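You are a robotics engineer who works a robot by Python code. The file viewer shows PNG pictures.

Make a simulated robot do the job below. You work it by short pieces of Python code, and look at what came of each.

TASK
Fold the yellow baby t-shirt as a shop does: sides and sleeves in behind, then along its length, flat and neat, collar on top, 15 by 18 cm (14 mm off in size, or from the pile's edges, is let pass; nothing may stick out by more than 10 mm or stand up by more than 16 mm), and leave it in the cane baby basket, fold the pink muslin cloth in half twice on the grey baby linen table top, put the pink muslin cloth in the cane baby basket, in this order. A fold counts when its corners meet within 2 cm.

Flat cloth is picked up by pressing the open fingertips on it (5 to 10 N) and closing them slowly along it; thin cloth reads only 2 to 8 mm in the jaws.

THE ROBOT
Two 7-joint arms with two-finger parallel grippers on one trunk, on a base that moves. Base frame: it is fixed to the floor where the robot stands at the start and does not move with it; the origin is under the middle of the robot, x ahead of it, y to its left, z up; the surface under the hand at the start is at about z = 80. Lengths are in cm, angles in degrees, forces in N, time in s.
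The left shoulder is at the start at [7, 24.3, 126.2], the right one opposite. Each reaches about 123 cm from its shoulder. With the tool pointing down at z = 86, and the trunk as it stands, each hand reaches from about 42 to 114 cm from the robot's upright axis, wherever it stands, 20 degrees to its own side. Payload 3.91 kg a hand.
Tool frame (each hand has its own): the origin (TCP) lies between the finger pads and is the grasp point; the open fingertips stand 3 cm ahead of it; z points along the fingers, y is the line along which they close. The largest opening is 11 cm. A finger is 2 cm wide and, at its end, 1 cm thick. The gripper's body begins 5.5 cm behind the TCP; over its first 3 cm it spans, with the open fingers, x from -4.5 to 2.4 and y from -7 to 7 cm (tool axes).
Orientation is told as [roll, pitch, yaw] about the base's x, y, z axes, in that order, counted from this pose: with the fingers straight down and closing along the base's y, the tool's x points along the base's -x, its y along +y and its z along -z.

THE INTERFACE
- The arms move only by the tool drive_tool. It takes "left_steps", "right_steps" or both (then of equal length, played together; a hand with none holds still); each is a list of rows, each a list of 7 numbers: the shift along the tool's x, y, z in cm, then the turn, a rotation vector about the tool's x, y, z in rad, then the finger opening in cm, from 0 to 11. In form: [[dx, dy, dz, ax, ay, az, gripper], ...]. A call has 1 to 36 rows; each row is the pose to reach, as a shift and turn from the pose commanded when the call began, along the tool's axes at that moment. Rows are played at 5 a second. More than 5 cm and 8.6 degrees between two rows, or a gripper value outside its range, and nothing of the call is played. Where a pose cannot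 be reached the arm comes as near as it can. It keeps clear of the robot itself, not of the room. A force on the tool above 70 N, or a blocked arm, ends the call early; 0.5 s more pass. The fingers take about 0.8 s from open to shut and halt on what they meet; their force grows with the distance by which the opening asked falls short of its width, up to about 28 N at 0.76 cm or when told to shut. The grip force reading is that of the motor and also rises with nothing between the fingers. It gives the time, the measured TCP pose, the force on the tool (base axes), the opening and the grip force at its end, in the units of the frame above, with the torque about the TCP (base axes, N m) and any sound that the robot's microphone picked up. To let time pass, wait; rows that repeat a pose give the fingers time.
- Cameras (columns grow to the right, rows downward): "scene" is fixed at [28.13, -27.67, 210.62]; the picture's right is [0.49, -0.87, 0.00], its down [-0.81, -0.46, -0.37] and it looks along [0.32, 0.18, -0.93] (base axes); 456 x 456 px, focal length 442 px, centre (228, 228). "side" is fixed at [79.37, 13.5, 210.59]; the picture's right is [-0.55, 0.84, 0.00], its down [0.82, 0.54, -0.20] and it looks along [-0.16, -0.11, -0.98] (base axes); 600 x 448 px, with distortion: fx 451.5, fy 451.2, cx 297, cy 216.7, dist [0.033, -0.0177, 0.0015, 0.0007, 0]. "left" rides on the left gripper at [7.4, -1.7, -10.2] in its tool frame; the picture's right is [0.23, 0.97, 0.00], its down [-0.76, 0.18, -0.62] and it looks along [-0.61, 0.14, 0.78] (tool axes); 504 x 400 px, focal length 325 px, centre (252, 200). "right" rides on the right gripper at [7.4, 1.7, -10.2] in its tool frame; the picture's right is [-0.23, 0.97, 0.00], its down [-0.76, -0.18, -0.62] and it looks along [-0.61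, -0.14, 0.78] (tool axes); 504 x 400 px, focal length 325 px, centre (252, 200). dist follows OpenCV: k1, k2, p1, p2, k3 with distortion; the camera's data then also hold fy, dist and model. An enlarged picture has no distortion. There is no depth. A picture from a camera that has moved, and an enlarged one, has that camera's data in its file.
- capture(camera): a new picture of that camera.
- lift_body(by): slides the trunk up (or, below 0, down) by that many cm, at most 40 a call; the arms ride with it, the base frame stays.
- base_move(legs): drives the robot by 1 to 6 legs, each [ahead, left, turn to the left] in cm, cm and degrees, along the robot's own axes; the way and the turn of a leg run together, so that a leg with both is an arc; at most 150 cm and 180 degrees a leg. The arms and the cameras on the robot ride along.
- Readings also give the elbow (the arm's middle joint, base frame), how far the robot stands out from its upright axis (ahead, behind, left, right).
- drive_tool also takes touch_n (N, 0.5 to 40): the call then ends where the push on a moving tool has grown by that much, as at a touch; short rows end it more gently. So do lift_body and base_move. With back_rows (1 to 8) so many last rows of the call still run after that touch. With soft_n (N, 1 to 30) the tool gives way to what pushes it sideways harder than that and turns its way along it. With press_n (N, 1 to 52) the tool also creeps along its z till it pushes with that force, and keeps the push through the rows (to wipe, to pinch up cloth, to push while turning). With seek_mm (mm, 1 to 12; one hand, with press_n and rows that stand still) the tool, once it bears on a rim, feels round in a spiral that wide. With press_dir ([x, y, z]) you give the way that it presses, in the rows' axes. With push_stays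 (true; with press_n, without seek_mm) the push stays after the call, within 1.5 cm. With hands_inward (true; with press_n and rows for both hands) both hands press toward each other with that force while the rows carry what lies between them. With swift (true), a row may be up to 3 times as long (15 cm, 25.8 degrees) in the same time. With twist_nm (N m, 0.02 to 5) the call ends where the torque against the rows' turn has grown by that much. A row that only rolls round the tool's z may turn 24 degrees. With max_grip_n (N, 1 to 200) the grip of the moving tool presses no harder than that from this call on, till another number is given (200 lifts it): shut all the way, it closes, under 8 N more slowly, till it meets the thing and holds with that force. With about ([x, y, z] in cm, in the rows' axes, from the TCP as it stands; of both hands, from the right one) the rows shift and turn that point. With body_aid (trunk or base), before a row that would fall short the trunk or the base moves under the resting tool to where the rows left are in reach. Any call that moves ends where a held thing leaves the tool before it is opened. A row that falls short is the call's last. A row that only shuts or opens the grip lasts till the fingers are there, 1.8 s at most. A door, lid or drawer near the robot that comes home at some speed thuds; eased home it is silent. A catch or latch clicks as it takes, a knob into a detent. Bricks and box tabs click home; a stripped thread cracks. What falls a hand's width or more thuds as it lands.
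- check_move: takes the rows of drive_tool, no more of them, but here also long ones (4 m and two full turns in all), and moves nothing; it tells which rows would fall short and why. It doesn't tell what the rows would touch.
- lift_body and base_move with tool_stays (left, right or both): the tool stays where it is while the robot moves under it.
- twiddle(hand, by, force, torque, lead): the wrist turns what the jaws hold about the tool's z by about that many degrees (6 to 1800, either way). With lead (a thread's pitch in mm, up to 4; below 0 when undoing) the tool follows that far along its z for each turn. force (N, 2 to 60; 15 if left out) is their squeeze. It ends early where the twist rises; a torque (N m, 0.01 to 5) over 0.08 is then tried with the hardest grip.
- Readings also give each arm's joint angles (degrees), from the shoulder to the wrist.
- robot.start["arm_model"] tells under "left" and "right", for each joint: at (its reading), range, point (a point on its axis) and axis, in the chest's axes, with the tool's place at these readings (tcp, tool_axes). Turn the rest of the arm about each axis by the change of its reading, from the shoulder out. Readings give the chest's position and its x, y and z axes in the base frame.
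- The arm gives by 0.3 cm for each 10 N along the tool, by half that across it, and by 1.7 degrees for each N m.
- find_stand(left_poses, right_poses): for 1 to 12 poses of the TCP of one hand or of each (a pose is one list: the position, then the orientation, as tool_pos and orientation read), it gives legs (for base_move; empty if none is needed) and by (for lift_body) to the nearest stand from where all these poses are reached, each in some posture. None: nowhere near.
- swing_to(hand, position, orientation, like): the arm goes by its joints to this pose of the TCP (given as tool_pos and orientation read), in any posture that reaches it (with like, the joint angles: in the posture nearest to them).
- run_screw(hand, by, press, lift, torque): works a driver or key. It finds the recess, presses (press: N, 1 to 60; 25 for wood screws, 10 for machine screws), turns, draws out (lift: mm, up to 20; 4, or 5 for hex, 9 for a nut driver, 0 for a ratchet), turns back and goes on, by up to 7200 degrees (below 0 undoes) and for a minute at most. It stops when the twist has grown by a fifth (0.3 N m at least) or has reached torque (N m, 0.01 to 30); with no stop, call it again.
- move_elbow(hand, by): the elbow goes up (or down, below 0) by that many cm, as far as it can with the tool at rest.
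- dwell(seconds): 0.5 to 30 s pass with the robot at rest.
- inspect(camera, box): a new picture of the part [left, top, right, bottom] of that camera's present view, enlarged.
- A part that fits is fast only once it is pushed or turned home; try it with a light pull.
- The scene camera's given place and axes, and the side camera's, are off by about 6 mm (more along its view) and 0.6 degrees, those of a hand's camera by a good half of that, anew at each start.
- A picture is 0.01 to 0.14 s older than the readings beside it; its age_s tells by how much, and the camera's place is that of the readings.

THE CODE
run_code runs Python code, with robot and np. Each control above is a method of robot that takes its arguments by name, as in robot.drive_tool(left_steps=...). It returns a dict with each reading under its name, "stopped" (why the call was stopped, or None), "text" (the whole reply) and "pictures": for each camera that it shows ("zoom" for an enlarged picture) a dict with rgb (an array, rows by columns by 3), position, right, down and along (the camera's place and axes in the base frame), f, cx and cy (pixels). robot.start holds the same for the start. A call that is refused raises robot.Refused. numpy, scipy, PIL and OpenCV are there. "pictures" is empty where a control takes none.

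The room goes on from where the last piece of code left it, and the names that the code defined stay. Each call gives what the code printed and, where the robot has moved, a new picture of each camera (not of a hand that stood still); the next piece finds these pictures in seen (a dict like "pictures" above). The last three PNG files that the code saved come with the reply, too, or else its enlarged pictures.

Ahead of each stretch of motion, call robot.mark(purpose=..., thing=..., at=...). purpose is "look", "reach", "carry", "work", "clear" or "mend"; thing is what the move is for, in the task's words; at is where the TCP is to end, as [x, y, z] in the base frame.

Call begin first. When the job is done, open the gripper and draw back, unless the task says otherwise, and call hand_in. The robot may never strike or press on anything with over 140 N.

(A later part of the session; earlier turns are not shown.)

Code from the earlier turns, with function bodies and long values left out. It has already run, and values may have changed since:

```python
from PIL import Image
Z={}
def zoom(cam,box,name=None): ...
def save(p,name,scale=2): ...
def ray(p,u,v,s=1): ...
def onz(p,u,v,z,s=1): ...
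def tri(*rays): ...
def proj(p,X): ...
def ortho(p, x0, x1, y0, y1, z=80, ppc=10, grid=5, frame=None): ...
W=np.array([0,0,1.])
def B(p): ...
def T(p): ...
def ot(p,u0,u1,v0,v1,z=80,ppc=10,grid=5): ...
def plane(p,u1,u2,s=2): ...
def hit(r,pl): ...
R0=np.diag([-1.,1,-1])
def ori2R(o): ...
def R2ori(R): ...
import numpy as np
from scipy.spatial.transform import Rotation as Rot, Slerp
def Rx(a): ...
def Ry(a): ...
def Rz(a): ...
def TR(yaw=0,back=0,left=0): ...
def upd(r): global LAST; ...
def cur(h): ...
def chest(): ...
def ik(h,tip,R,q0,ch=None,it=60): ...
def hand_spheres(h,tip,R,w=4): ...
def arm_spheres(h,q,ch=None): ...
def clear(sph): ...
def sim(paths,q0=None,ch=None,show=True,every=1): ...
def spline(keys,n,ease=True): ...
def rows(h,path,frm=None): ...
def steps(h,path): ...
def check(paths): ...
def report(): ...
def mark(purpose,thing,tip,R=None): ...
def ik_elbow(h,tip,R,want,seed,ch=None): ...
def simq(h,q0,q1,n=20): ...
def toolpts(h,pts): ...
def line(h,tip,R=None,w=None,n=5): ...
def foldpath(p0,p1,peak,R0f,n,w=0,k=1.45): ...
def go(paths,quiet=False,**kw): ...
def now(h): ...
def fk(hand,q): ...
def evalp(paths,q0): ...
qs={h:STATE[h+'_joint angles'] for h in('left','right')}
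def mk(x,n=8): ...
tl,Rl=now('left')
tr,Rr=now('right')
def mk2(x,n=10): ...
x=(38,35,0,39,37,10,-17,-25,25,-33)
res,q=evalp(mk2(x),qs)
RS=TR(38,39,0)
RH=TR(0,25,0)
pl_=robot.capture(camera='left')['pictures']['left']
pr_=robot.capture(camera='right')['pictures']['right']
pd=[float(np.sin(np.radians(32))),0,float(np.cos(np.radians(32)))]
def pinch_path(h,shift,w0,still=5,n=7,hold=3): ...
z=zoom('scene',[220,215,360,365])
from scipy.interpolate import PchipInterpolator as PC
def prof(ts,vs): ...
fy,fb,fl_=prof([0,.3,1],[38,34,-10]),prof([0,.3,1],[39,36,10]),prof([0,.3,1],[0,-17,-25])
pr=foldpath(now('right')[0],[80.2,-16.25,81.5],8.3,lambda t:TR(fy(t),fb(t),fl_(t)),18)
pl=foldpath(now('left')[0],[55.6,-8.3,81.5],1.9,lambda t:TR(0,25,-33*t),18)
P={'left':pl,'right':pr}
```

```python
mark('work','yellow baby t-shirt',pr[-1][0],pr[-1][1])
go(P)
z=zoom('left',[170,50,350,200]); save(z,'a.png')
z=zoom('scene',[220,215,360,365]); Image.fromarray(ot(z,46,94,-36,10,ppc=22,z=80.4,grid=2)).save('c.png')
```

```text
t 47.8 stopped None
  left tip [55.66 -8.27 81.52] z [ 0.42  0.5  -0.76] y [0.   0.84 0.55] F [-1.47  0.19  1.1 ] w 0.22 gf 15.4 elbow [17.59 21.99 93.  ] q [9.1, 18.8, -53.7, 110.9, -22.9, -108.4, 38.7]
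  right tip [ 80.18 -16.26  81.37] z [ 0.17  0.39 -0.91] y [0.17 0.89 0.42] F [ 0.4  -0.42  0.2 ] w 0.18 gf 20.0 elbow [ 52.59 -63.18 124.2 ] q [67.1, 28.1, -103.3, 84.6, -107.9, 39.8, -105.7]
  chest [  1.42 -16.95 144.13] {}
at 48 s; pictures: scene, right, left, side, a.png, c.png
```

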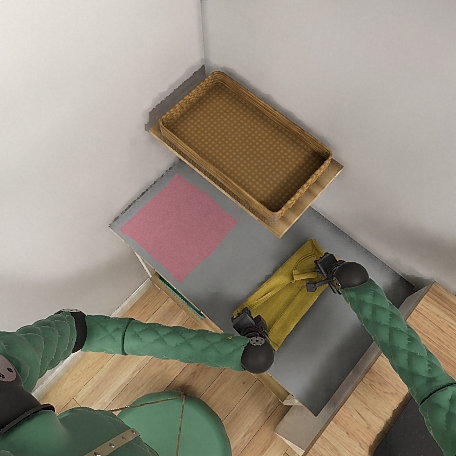

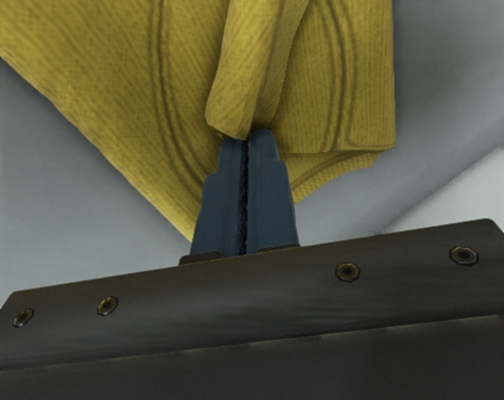

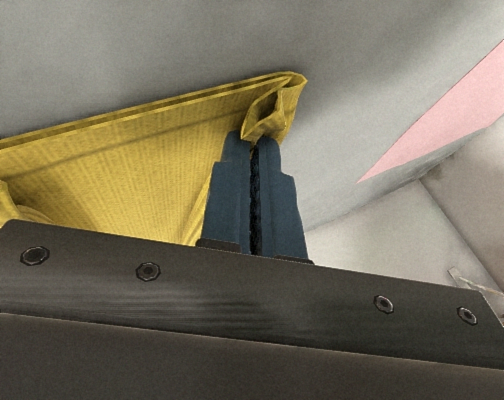

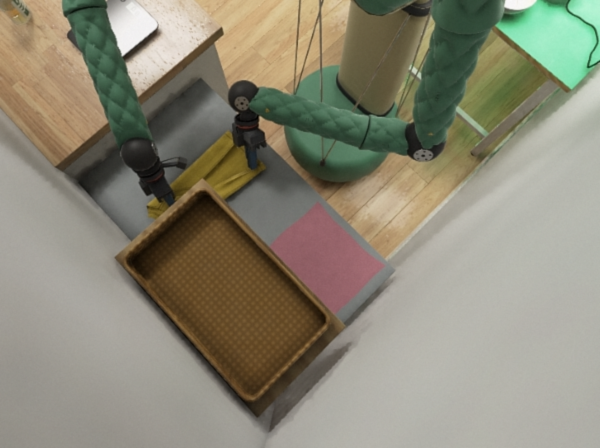

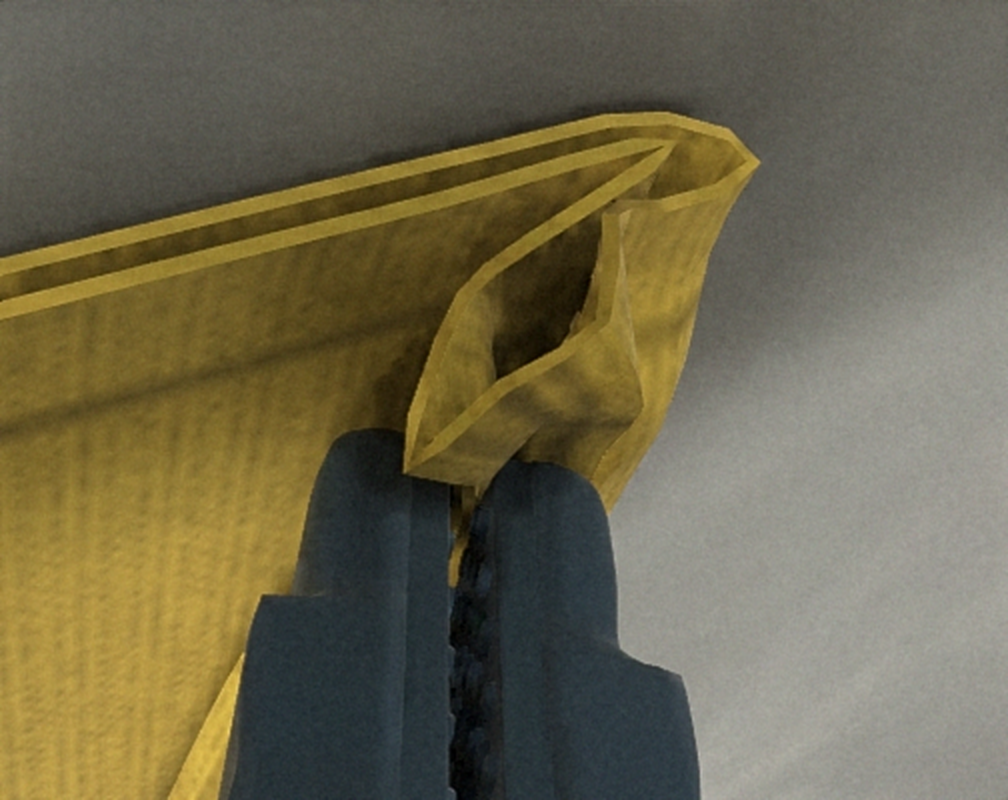

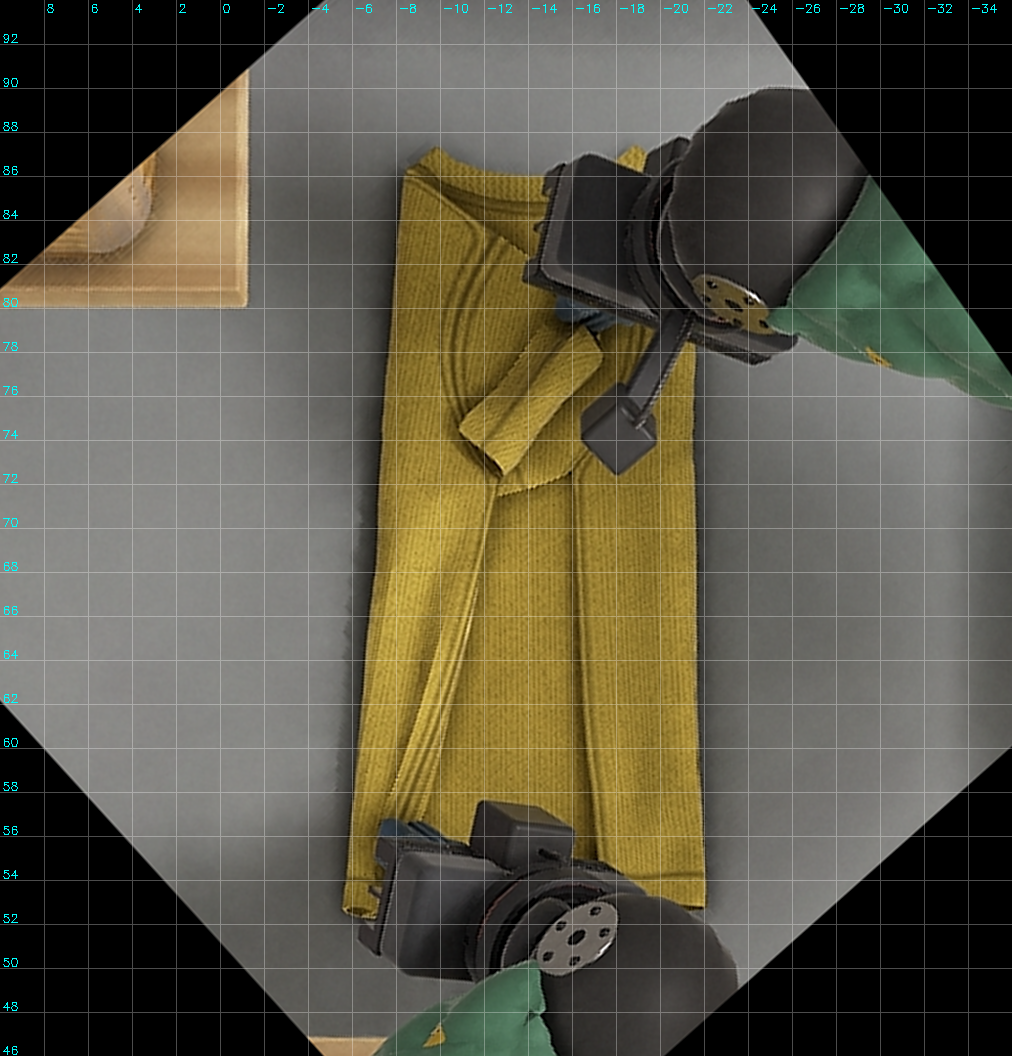

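```python
tl,Rl=now('left'); tr,Rr=now('right')
pr=spline([(0,tr,Rr,0),(0.45,[80.3,-10.6,85.6],TR(-10,10,-22),0),(1,[80.5,-14.3,81.6],TR(-15,10,-25),0)],12,ease=False)
pl=spline([(0,tl,Rl,0),(0.45,[55.6,-9.0,82.2],Rl,0),(1,[55.6,-10.8,81.4],TR(0,25,-35),0)],12,ease=False)
P={'left':pl,'right':pr}
sim(P); check(P)
mark('mend','yellow baby t-shirt',pr[-1][0],pr[-1][1])
go(P)
z=zoom('scene',[220,215,360,365]); Image.fromarray(ot(z,46,94,-36,10,ppc=22,z=80.4,grid=2)).save('c.png')
```

```text
{'left hand table': (4.3, 11)}
 elbows {'left': array([19.04, 19.43, 92.55]), 'right': array([ 53.54, -61.14, 123.46])} 
 q {'left': array([  10.,   16.,  -55.,  108.,  -25., -110.,   39.]), 'right': array([  67.,   26., -103.,   82., -108.,   41., -100.])}
{'left': (np.float64(0.4), np.float64(0.5)), 'right': (np.float64(2.3), np.float64(1.5))} every row is in reach
t 50.7 stopped None
  left tip [ 55.64 -10.77  81.38] z [ 0.42  0.52 -0.74] y [0.   0.82 0.58] F [-1.54  0.48  1.5 ] w 0.22 gf 15.4 elbow [18.42 19.61 92.6 ] q [10.0, 16.2, -55.4, 108.6, -25.2, -110.2, 38.4]
  right tip [ 80.49 -14.29  81.48] z [ 0.17  0.38 -0.91] y [0.26 0.87 0.41] F [-0.1  -0.02  0.9 ] w 0.18 gf 20.4 elbow [ 53.05 -61.54 123.5 ] q [66.5, 26.2, -102.2, 83.5, -109.2, 41.6, -99.5]
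  chest [  1.43 -17.03 144.14] {}
at 51 s; pictures: scene, right, left, side, c.png
```

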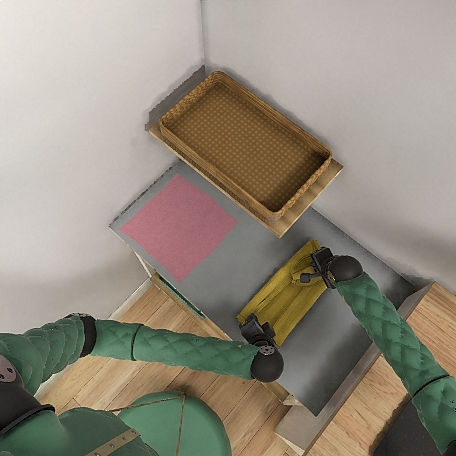

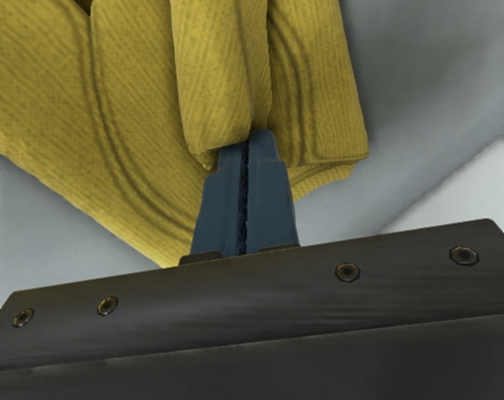

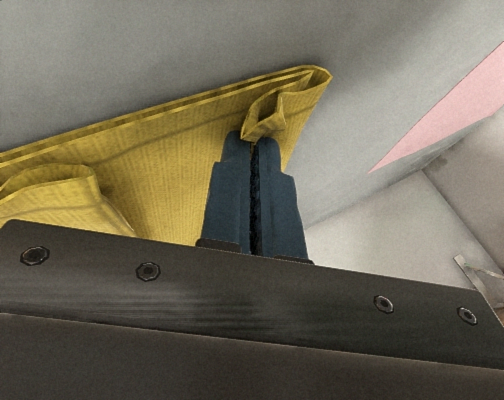

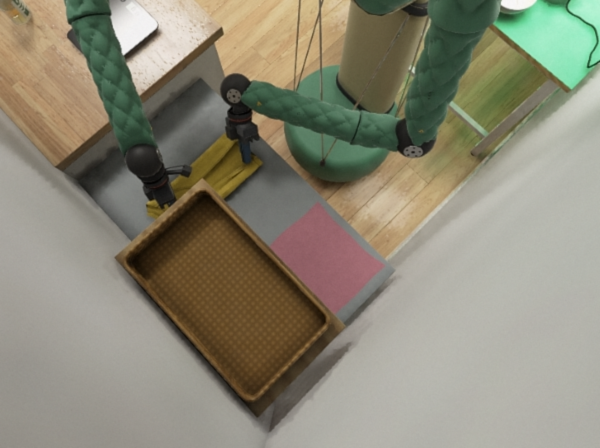

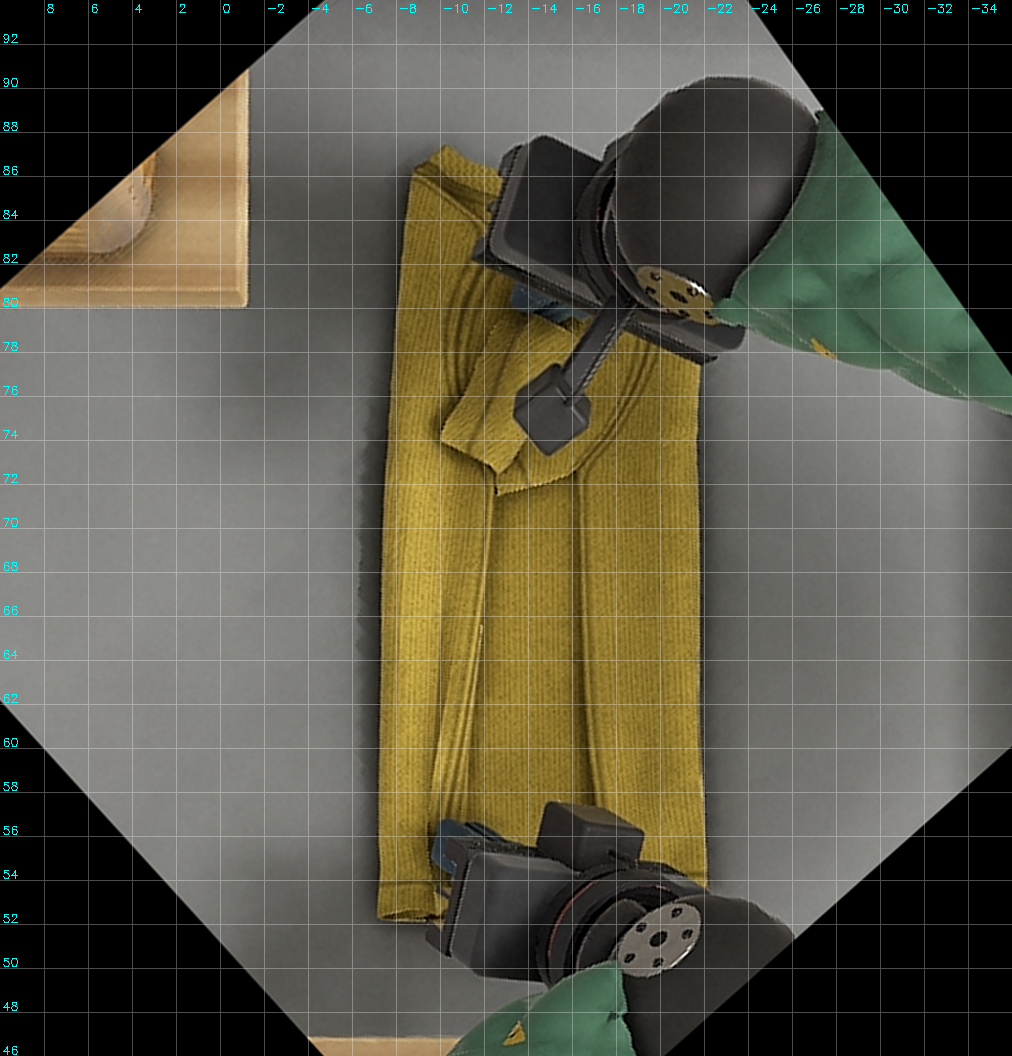

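```python
tr,Rr=now('right')
pr=spline([(0,tr,Rr,0),(0.25,[80.5,-10.0,86.4],TR(-10,10,-28),0),(0.48,[80.4,-4.8,89.3],TR(0,12,-31),0),(0.74,[80.6,-9.6,86.0],TR(-5,10,-28),0),(1,[80.8,-14.3,81.7],TR(-10,10,-25),0)],19,ease=False)
P={'right':pr}
sim(P); check(P)
mark('mend','yellow baby t-shirt',pr[-1][0],pr[-1][1])
go(P)
z=zoom('scene',[220,215,360,365]); Image.fromarray(ot(z,46,94,-36,10,ppc=22,z=80.4,grid=2)).save('c.png')
```

```text
{'right hand shelf': (3.7, 8)}
 elbows {'left': array([18.66, 19.62, 92.55]), 'right': array([ 53.56, -61.27, 123.52])} 
 q {'left': array([  10.,   16.,  -55.,  109.,  -25., -110.,   38.]), 'right': array([  67.,   26., -103.,   82., -107.,   40., -106.])}
{'right': (np.float64(1.7), np.float64(3.3))} every row is in reach
t 54.9 stopped None
  left tip [ 55.64 -10.75  81.38] z [ 0.42  0.52 -0.74] y [0.   0.82 0.57] F [-1.52  0.38  1.2 ] w 0.22 gf 15.0 elbow [18.42 19.61 92.6 ] q [10.0, 16.2, -55.4, 108.6, -25.1, -110.2, 38.4]
  right tip [ 80.81 -14.29  81.56] z [ 0.17  0.39 -0.9 ] y [0.17 0.89 0.42] F [-0.31  0.03  0.5 ] w 0.18 gf 20.2 elbow [ 53.17 -61.62 123.8 ] q [66.8, 26.2, -102.5, 83.0, -108.1, 40.5, -105.3]
  chest [  1.44 -16.98 144.17] {}
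at 55 s; pictures: scene, right, side, c.png
```

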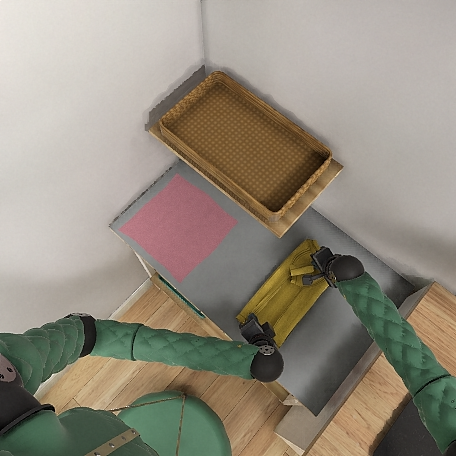

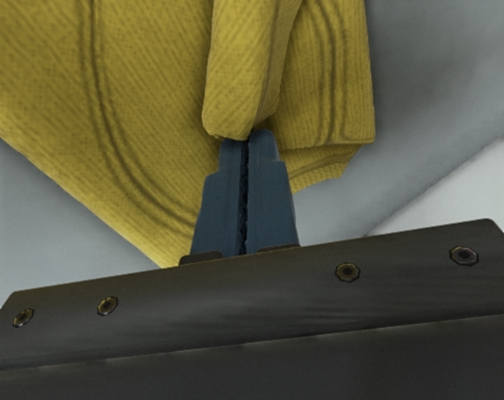

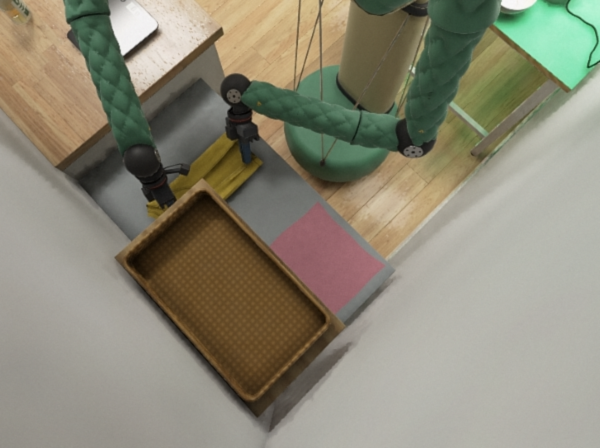

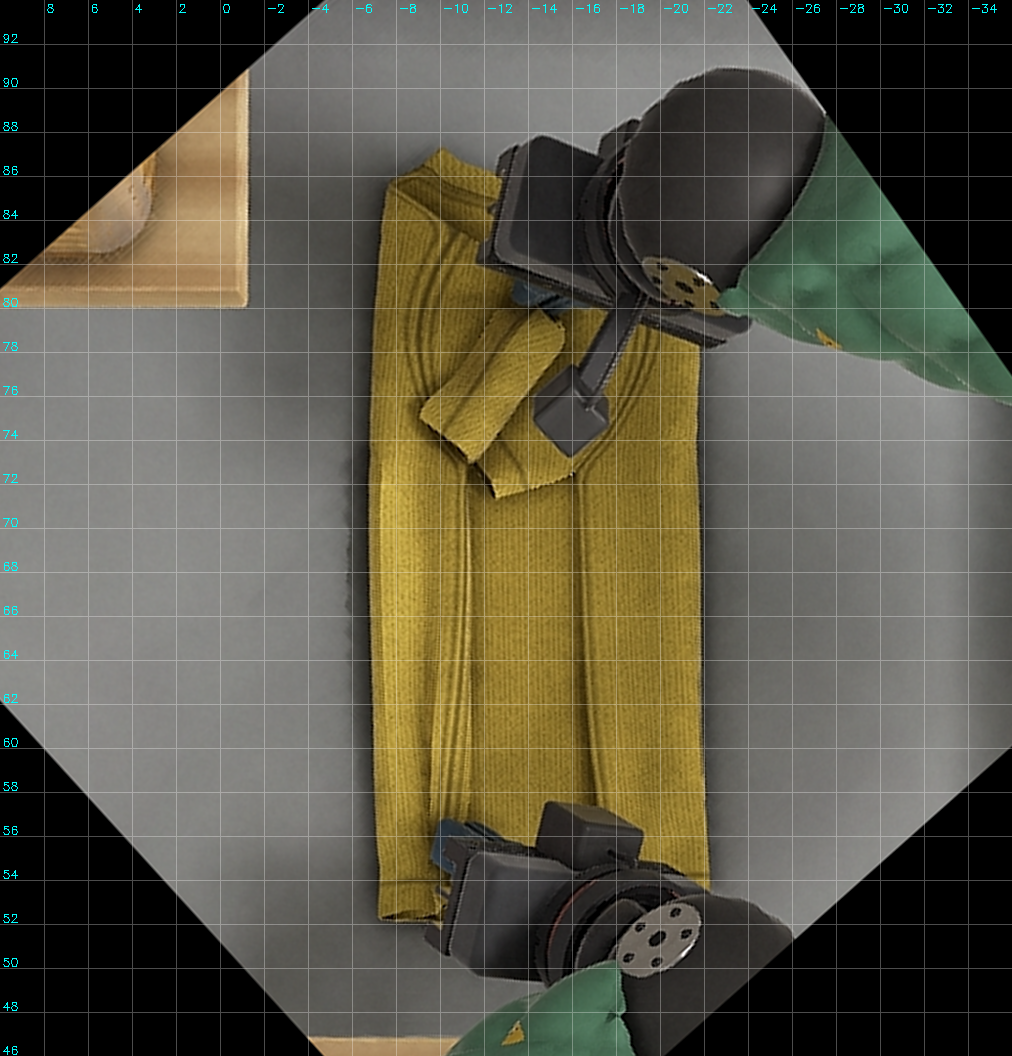

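```python
tl,Rl=now('left'); tr,Rr=now('right')
def release(t0,R,w,up,end,R1=None,w1=None,n=6,fwd=(0,0,0)):
    t0=np.array(t0); fwd=np.array(fwd,float)
    p=[(t0+W*up*0.2,R,w*0.45),(t0+W*up*0.55+fwd*0.2,R,w*0.85),(t0+W*up+fwd*0.6,R,w),(t0+W*up+fwd,R,w)]
    return p+spline([(0,p[-1][0],R,w),(0.5,(p[-1][0]+np.array(end))/2-W*(end[2]-p[-1][0][2])*0.22,Slerp([0,1],Rot.from_matrix([R,R1 if R1 is not None else R]))(0.5).as_matrix(),(w+(w1 or w))/2),(1,end,R1 if R1 is not None else R,w1 or w)],n)
pl=release(tl,Rl,2.4,0.55,[55.0,-14.5,84.5],TR(0,22,-20),2.8,fwd=(0,-0.5,0))
pr=release(tr,Rr,2.4,0.5,[79.5,-14.0,84.5],TR(-20,6,-12),3.0,fwd=(0,-0.3,0))
P={'left':pl,'right':pr}
sim(P); check(P)
mark('clear','yellow baby t-shirt',pr[-1][0],pr[-1][1])
go(P)
z=zoom('scene',[220,215,360,365]); Image.fromarray(ot(z,46,94,-36,10,ppc=22,z=80.4,grid=2)).save('c.png')
z=zoom('scene',[275,240,335,300]); save(z,'a.png'); Z['s1']=z
```

```text
{'left hand table': (4.4, 0)}
 elbows {'left': array([17.03, 16.98, 91.69]), 'right': array([ 56.02, -58.16, 126.6 ])} 
 q {'left': array([   8.,   13.,  -49.,  113.,  -16., -107.,   40.]), 'right': array([  71.,   22., -105.,   83., -108.,   56.,  -92.])}
{'left': (np.float64(0.9), np.float64(3.2)), 'right': (np.float64(0.7), np.float64(3.3))} every row is in reach
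t 57.8 stopped None
  left tip [ 55.05 -14.45  84.54] z [ 0.38  0.32 -0.87] y [0.   0.94 0.35] F [-1.4   0.31  0.7 ] w 2.81 gf 0.1 elbow [16.68 17.28 91.7 ] q [7.8, 13.5, -49.6, 114.3, -16.1, -107.8, 40.1]
  right tip [ 79.44 -13.98  84.36] z [ 0.09  0.17 -0.98] y [0.34 0.92 0.19] F [-0.08 -0.12 -0.1 ] w 2.95 gf 0.0 elbow [ 55.84 -58.37 127.2 ] q [71.9, 22.6, -105.4, 84.4, -107.9, 55.4, -90.7]
  chest [  1.45 -16.93 144.09] {}
at 58 s; pictures: scene, right, left, side, c.png, a.png
```

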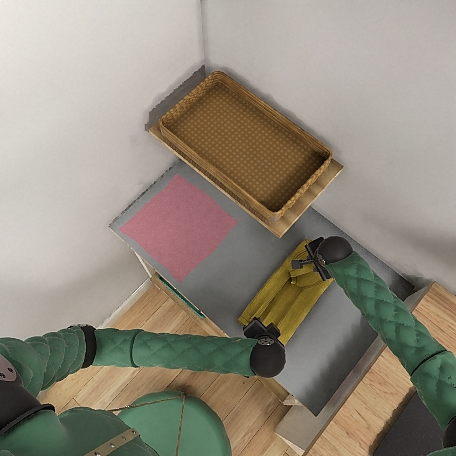

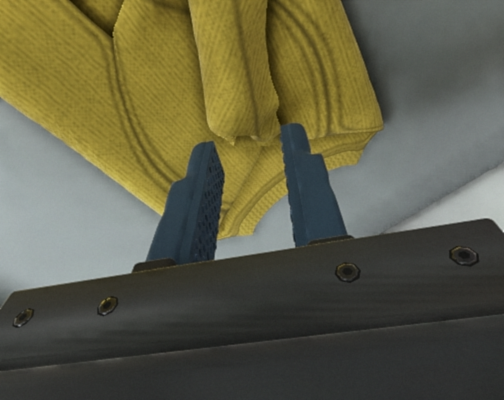

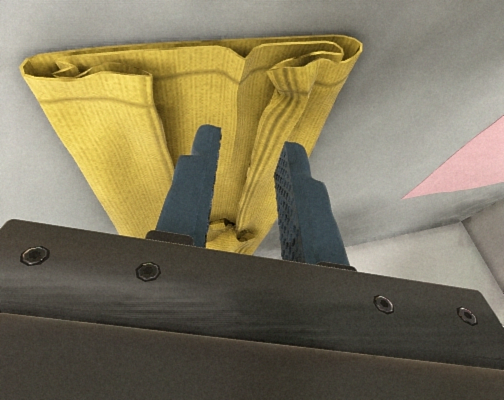

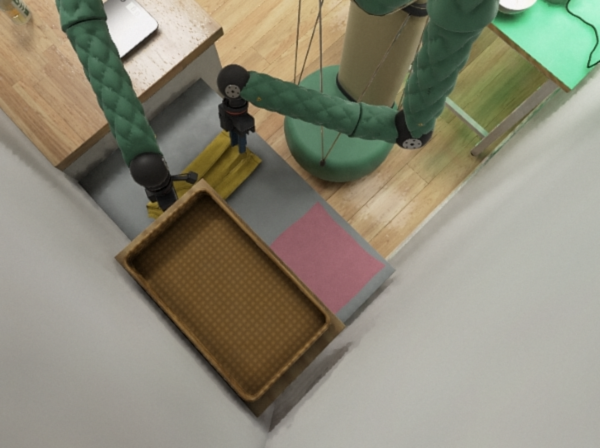

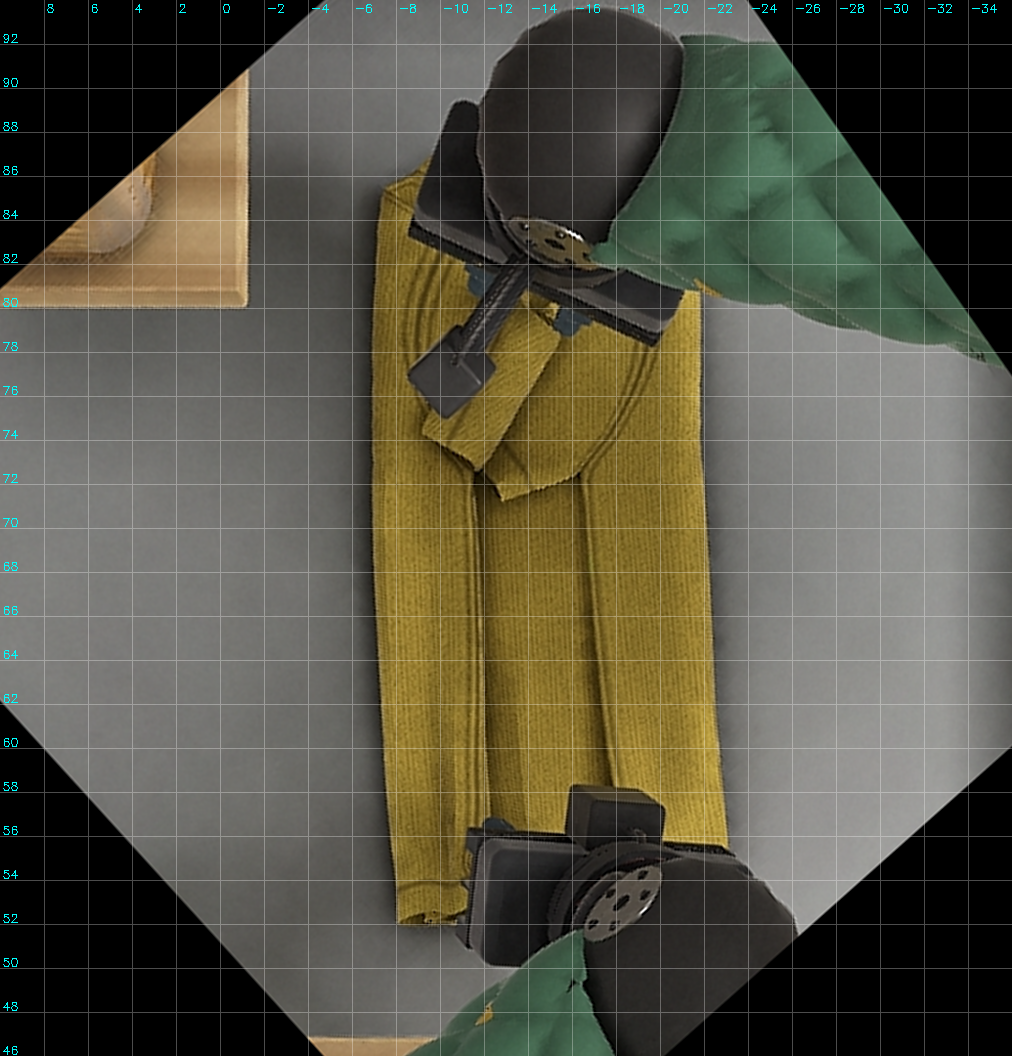

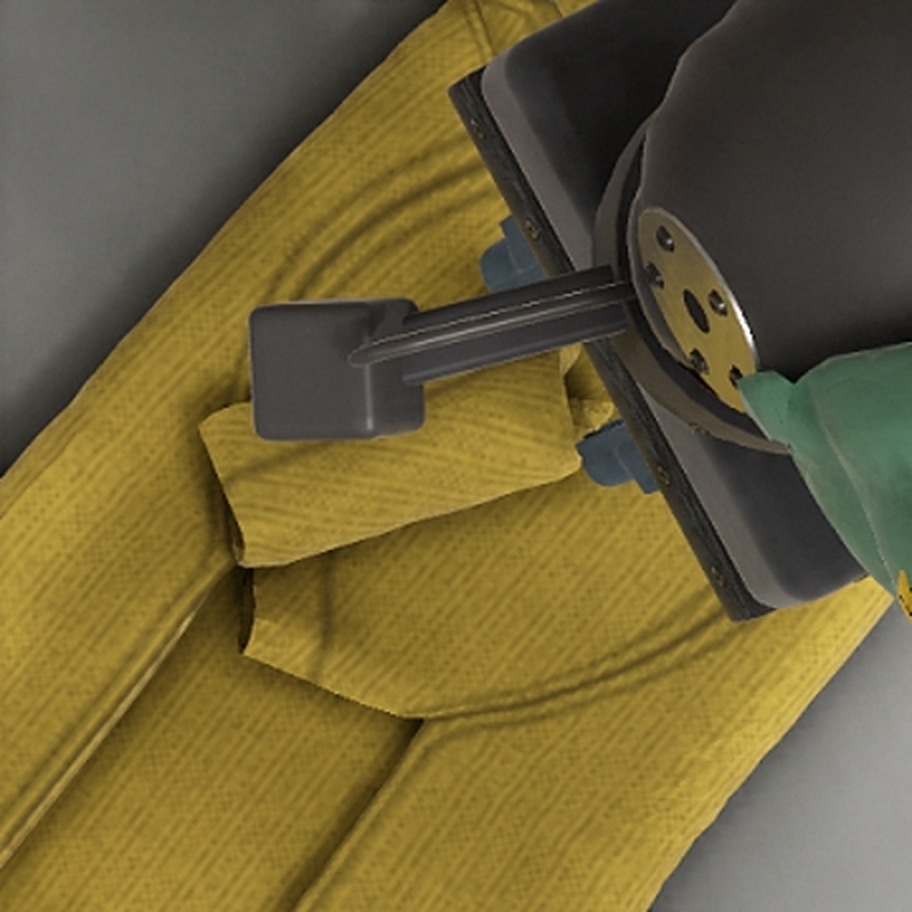

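```python
z=zoom('right',[120,0,400,200]); save(z,'a.png'); Z['r1']=z
z=zoom('left',[0,0,400,260]); save(z,'b.png'); Z['l1']=z
z=zoom('side',[170,120,280,215]); save(z,'c.png'); Z['d1']=z
```

```text
at 58 s; pictures: a.png, b.png, c.png
```

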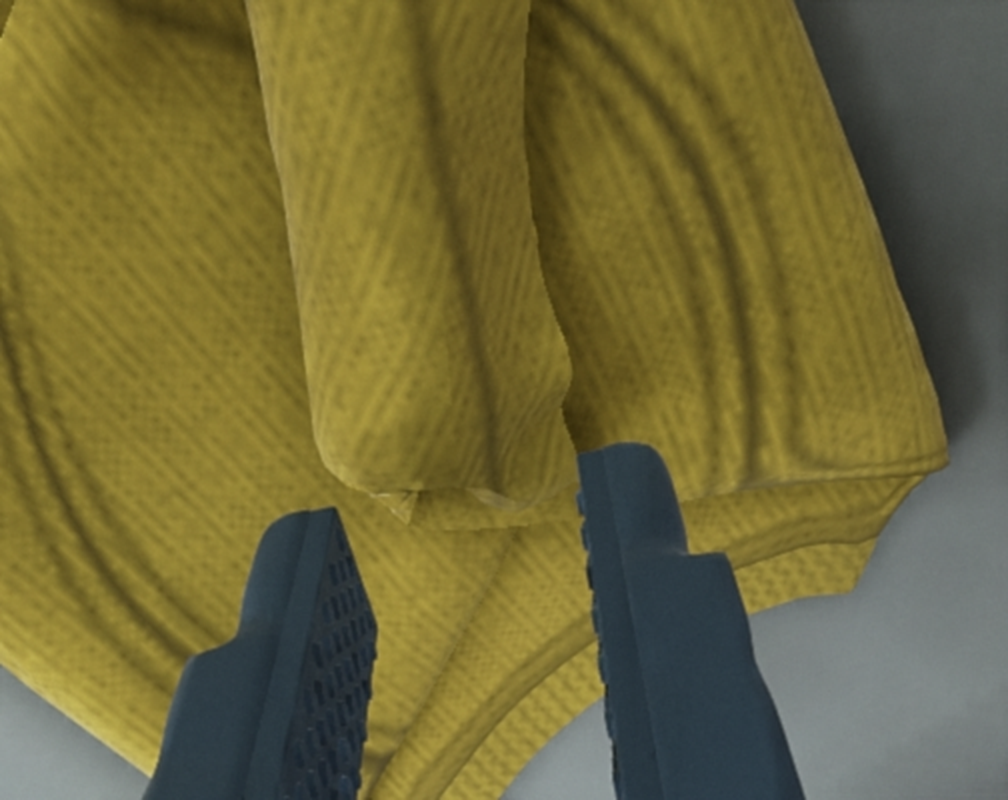

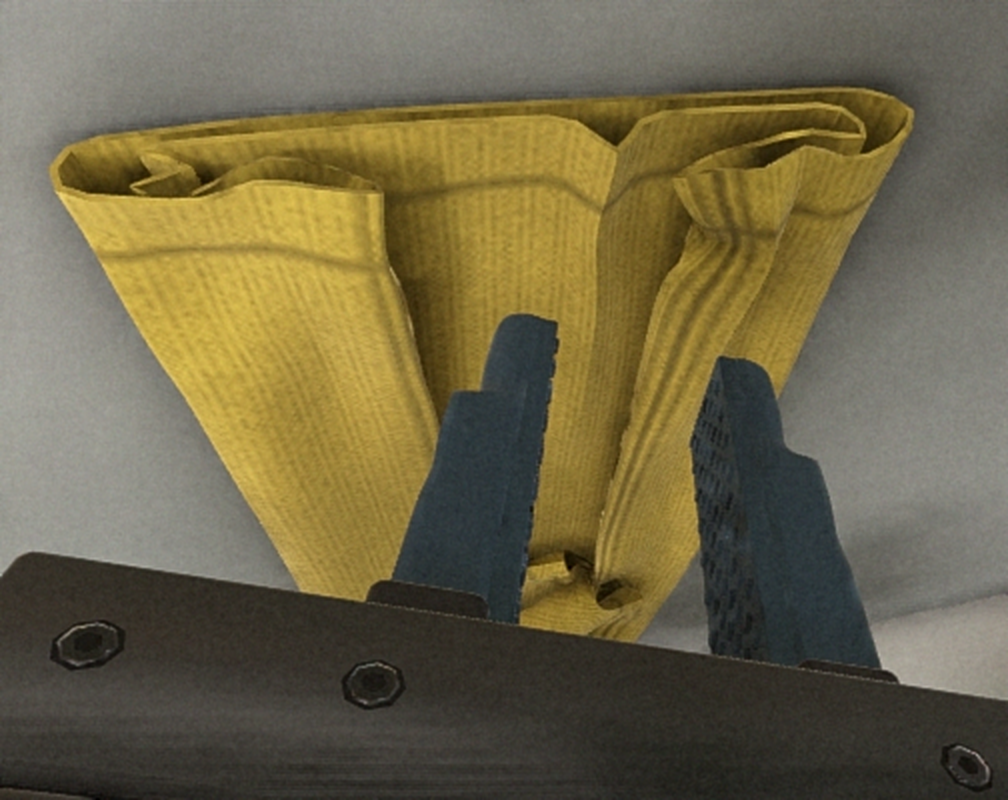

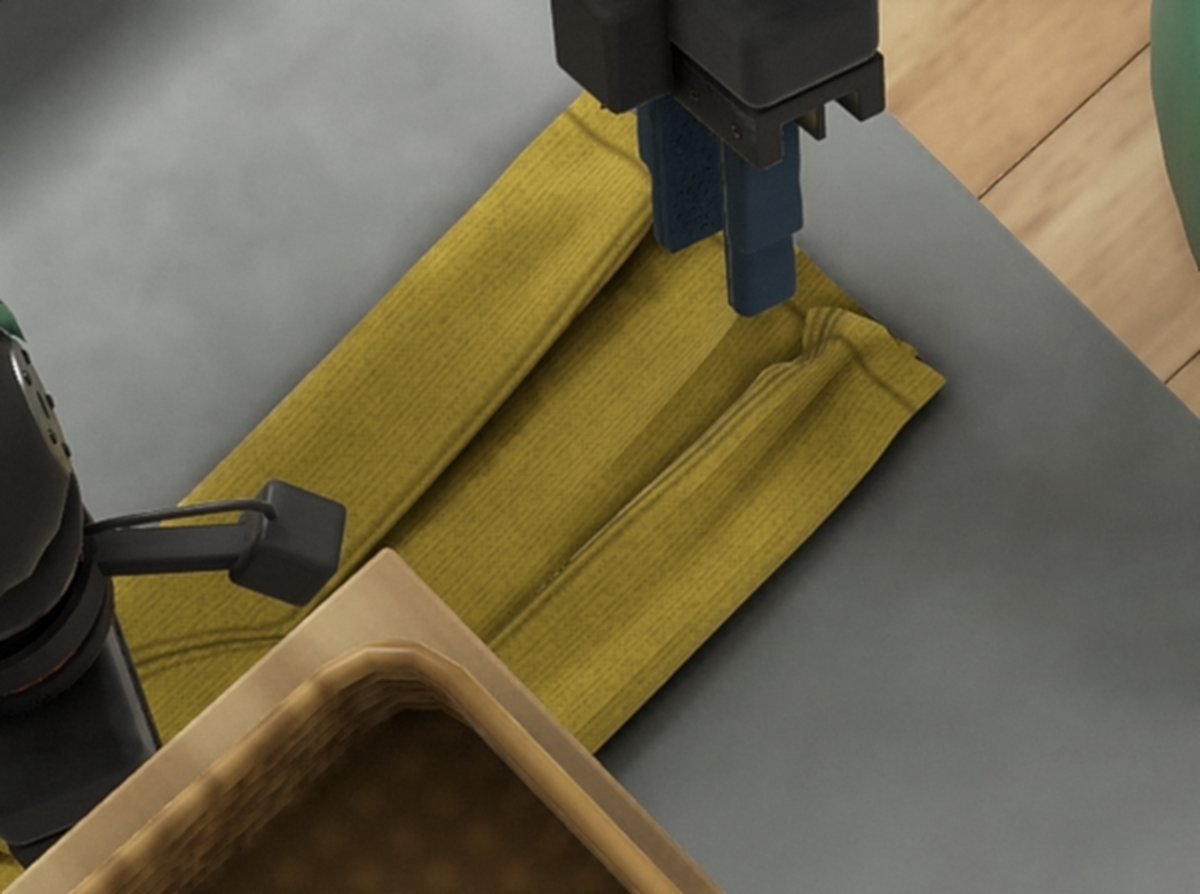

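```python
def t2(a,p,b,q):
    X,e=tri(ray(Z[a],*p,2),ray(Z[b],*q,2)); return T(X),e
print('crease far',t2('r1',(330,468),'s1',(578,466)))
print('pinch bit',t2('r1',(408,522),'s1',(612,407)))
print('cuff low corner',t2('l1',(642,596),'s1',(200,428)))
print('crease near',t2('l1',(598,597),'s1',(243,566)))
print('right cuff low',t2('l1',(568,552),'s1',(243,652)))
print('hem flap corner L',t2('l1',(675,180),'d1',(815,308)),'hem fold L',t2('l1',(913,110),'d1',(946,380)))
# seam line of the cuff in both views
pl_=plane(Z['s1'],(228,485),(320,440))
for q in[(395,0),(440,180)]: print('cuff seam',T(hit(ray(Z['r1'],*q,2),pl_)))
pl_=plane(Z['s1'],(260,566),(560,478))
for q in[(247,10),(280,200),(312,400)]: print('crease',T(hit(ray(Z['r1'],*q,2),pl_)))
for z_ in(81,81.5): print([T(onz(Z['r1'],*q,z_,2)) for q in[(528,10),(528,170),(570,370)]])
```

```text
crease far (array([ 78.42, -15.43,  81.7 ]), [0.15, 0.15])
pinch bit (array([ 79.87, -15.14,  81.63]), [0.18, 0.18])
cuff low corner (array([73.74, -9.39, 82.13]), [0.02, 0.02])
crease near (array([ 71.97, -11.75,  82.48]), [0.09, 0.09])
right cuff low (array([ 71.09, -12.7 ,  80.83]), [0.12, 0.12])
hem flap corner L (array([ 53.53, -12.81,  80.93]), [0.17, 0.17]) hem fold L (array([52.14, -8.13, 80.72]), [0.12, 0.12])
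cuff seam [ 74.03 -11.35  84.35]
cuff seam [ 75.86 -11.91  83.48]
crease [ 73.6  -12.66  81.37]
crease [ 75.53 -13.73  80.9 ]
crease [ 78.06 -15.19  80.48]
[array([75.62, -9.86, 81.  ]), array([ 77.18, -10.85,  81.  ]), array([ 79.9 , -11.81,  81.  ])]
[array([75.51, -9.93, 81.5 ]), array([ 77.02, -10.89,  81.5 ]), array([ 79.65, -11.82,  81.5 ])]
at 58 s; pictures: none, as the robot has not moved
```

```python
def TR2(yaw,back,lean): return Rz(yaw)@Rx(-lean)@Ry(-back)@R0
tr,Rr=now('right'); Rs=TR2(-30,3,5); w=6.5
def tipF(F,R,w,s=1): return np.array(F,float)-s*w/2*R[:,1]
Ra=TR2(-27,5,-4)
pr=spline([(0,tr,Rr,3),(0.2,tipF([77.4,-9.0,83.8],Ra,6.2),Ra,6.2),(0.4,tipF([77.2,-9.1,81.3],Rs,w),Rs,w),(0.62,tipF([75.6,-12.2,81.3],Rs,w),Rs,w),(0.85,tipF([73.8,-15.6,81.55],Rs,w),Rs,w),(1,tipF([73.0,-17.0,84.5],Ra,w),Ra,w)],22,ease=False)
P={'right':pr}
sim(P); check(P)
mark('mend','yellow baby t-shirt',pr[-1][0],pr[-1][1])
go(P)
z=zoom('scene',[220,215,360,365]); Image.fromarray(ot(z,46,94,-36,10,ppc=22,z=80.4,grid=2)).save('c.png')
```

```text
{'right arm shelf': (3.5, 7), 'right hand shelf': (1.5, 6), 'right hand rimF': (5.4, 5), 'right hand rimR': (5.2, 6)}
 elbows {'left': array([17.05, 17.39, 91.67]), 'right': array([ 54.81, -62.81, 128.52])} 
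 q {'left': array([   8.,   14.,  -50.,  114.,  -16., -108.,   40.]), 'right': array([  73.,   28., -110.,   96., -116.,   62.,  -74.])}
{'right': (np.float64(1.4), np.float64(4.1))} every row is in reach
t 62.7 stopped None
  left tip [ 54.99 -14.5   84.61] z [ 0.38  0.32 -0.87] y [0.   0.94 0.35] F [-1.22  0.45  0.8 ] w 2.81 gf 0.2 elbow [16.68 17.28 91.7 ] q [7.8, 13.5, -49.6, 114.3, -16.0, -107.9, 40.0]
  right tip [ 71.42 -19.88  84.14] z [ 0.11  0.03 -0.99] y [0.45 0.89 0.07] F [ 0.1   0.02 -0.3 ] w 6.44 gf 0.1 elbow [ 54.32 -63.11 128.5 ] q [73.0, 27.9, -109.6, 97.0, -116.9, 62.7, -73.6]
  chest [  1.34 -17.05 144.09] {}
at 63 s; pictures: scene, right, side, c.png
```

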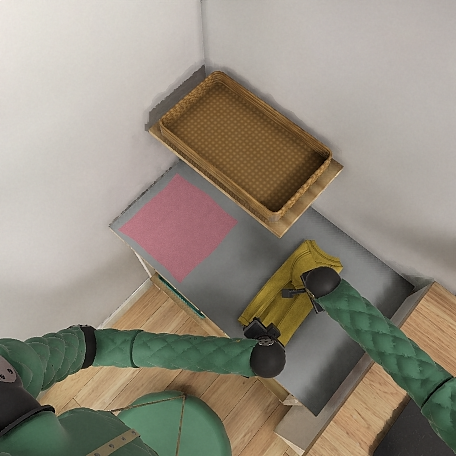

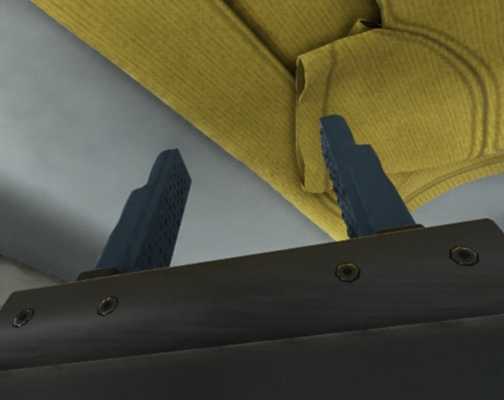

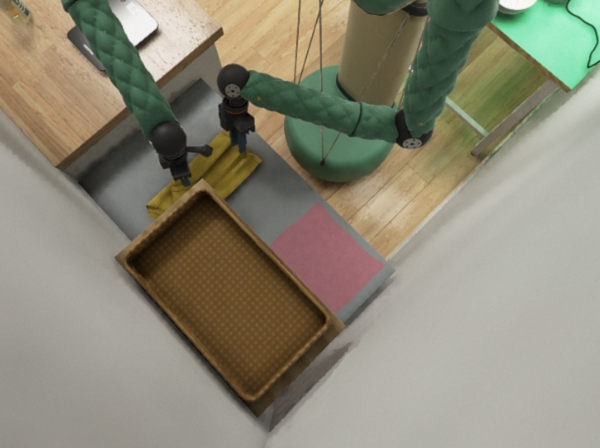

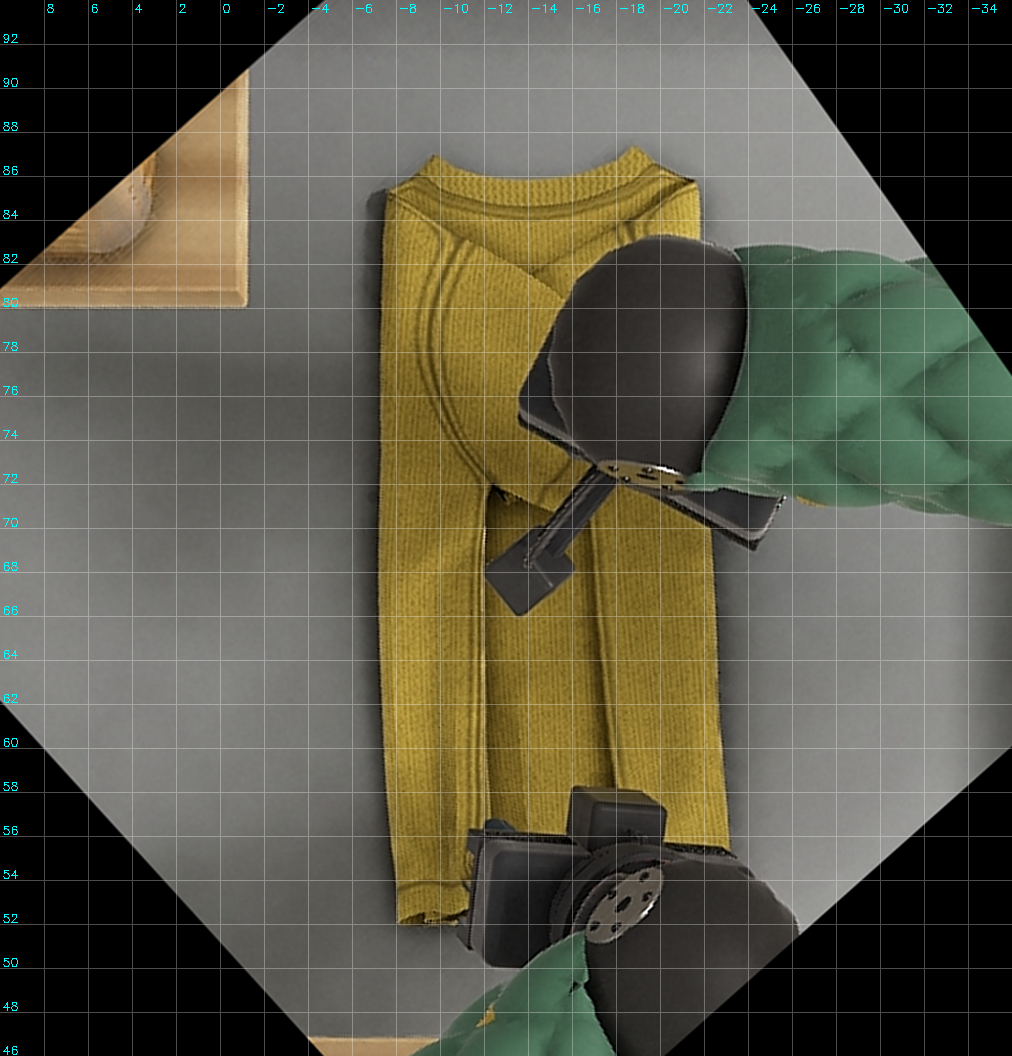

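```python
z=zoom('right',[230,0,504,220]); save(z,'a.png'); Z['r1']=z
z=zoom('left',[150,120,330,230]); save(z,'b.png'); Z['l1']=z
z=zoom('side',[135,150,215,225]); save(z,'c.png'); Z['d1']=z
```

```text
at 63 s; pictures: a.png, b.png, c.png
```

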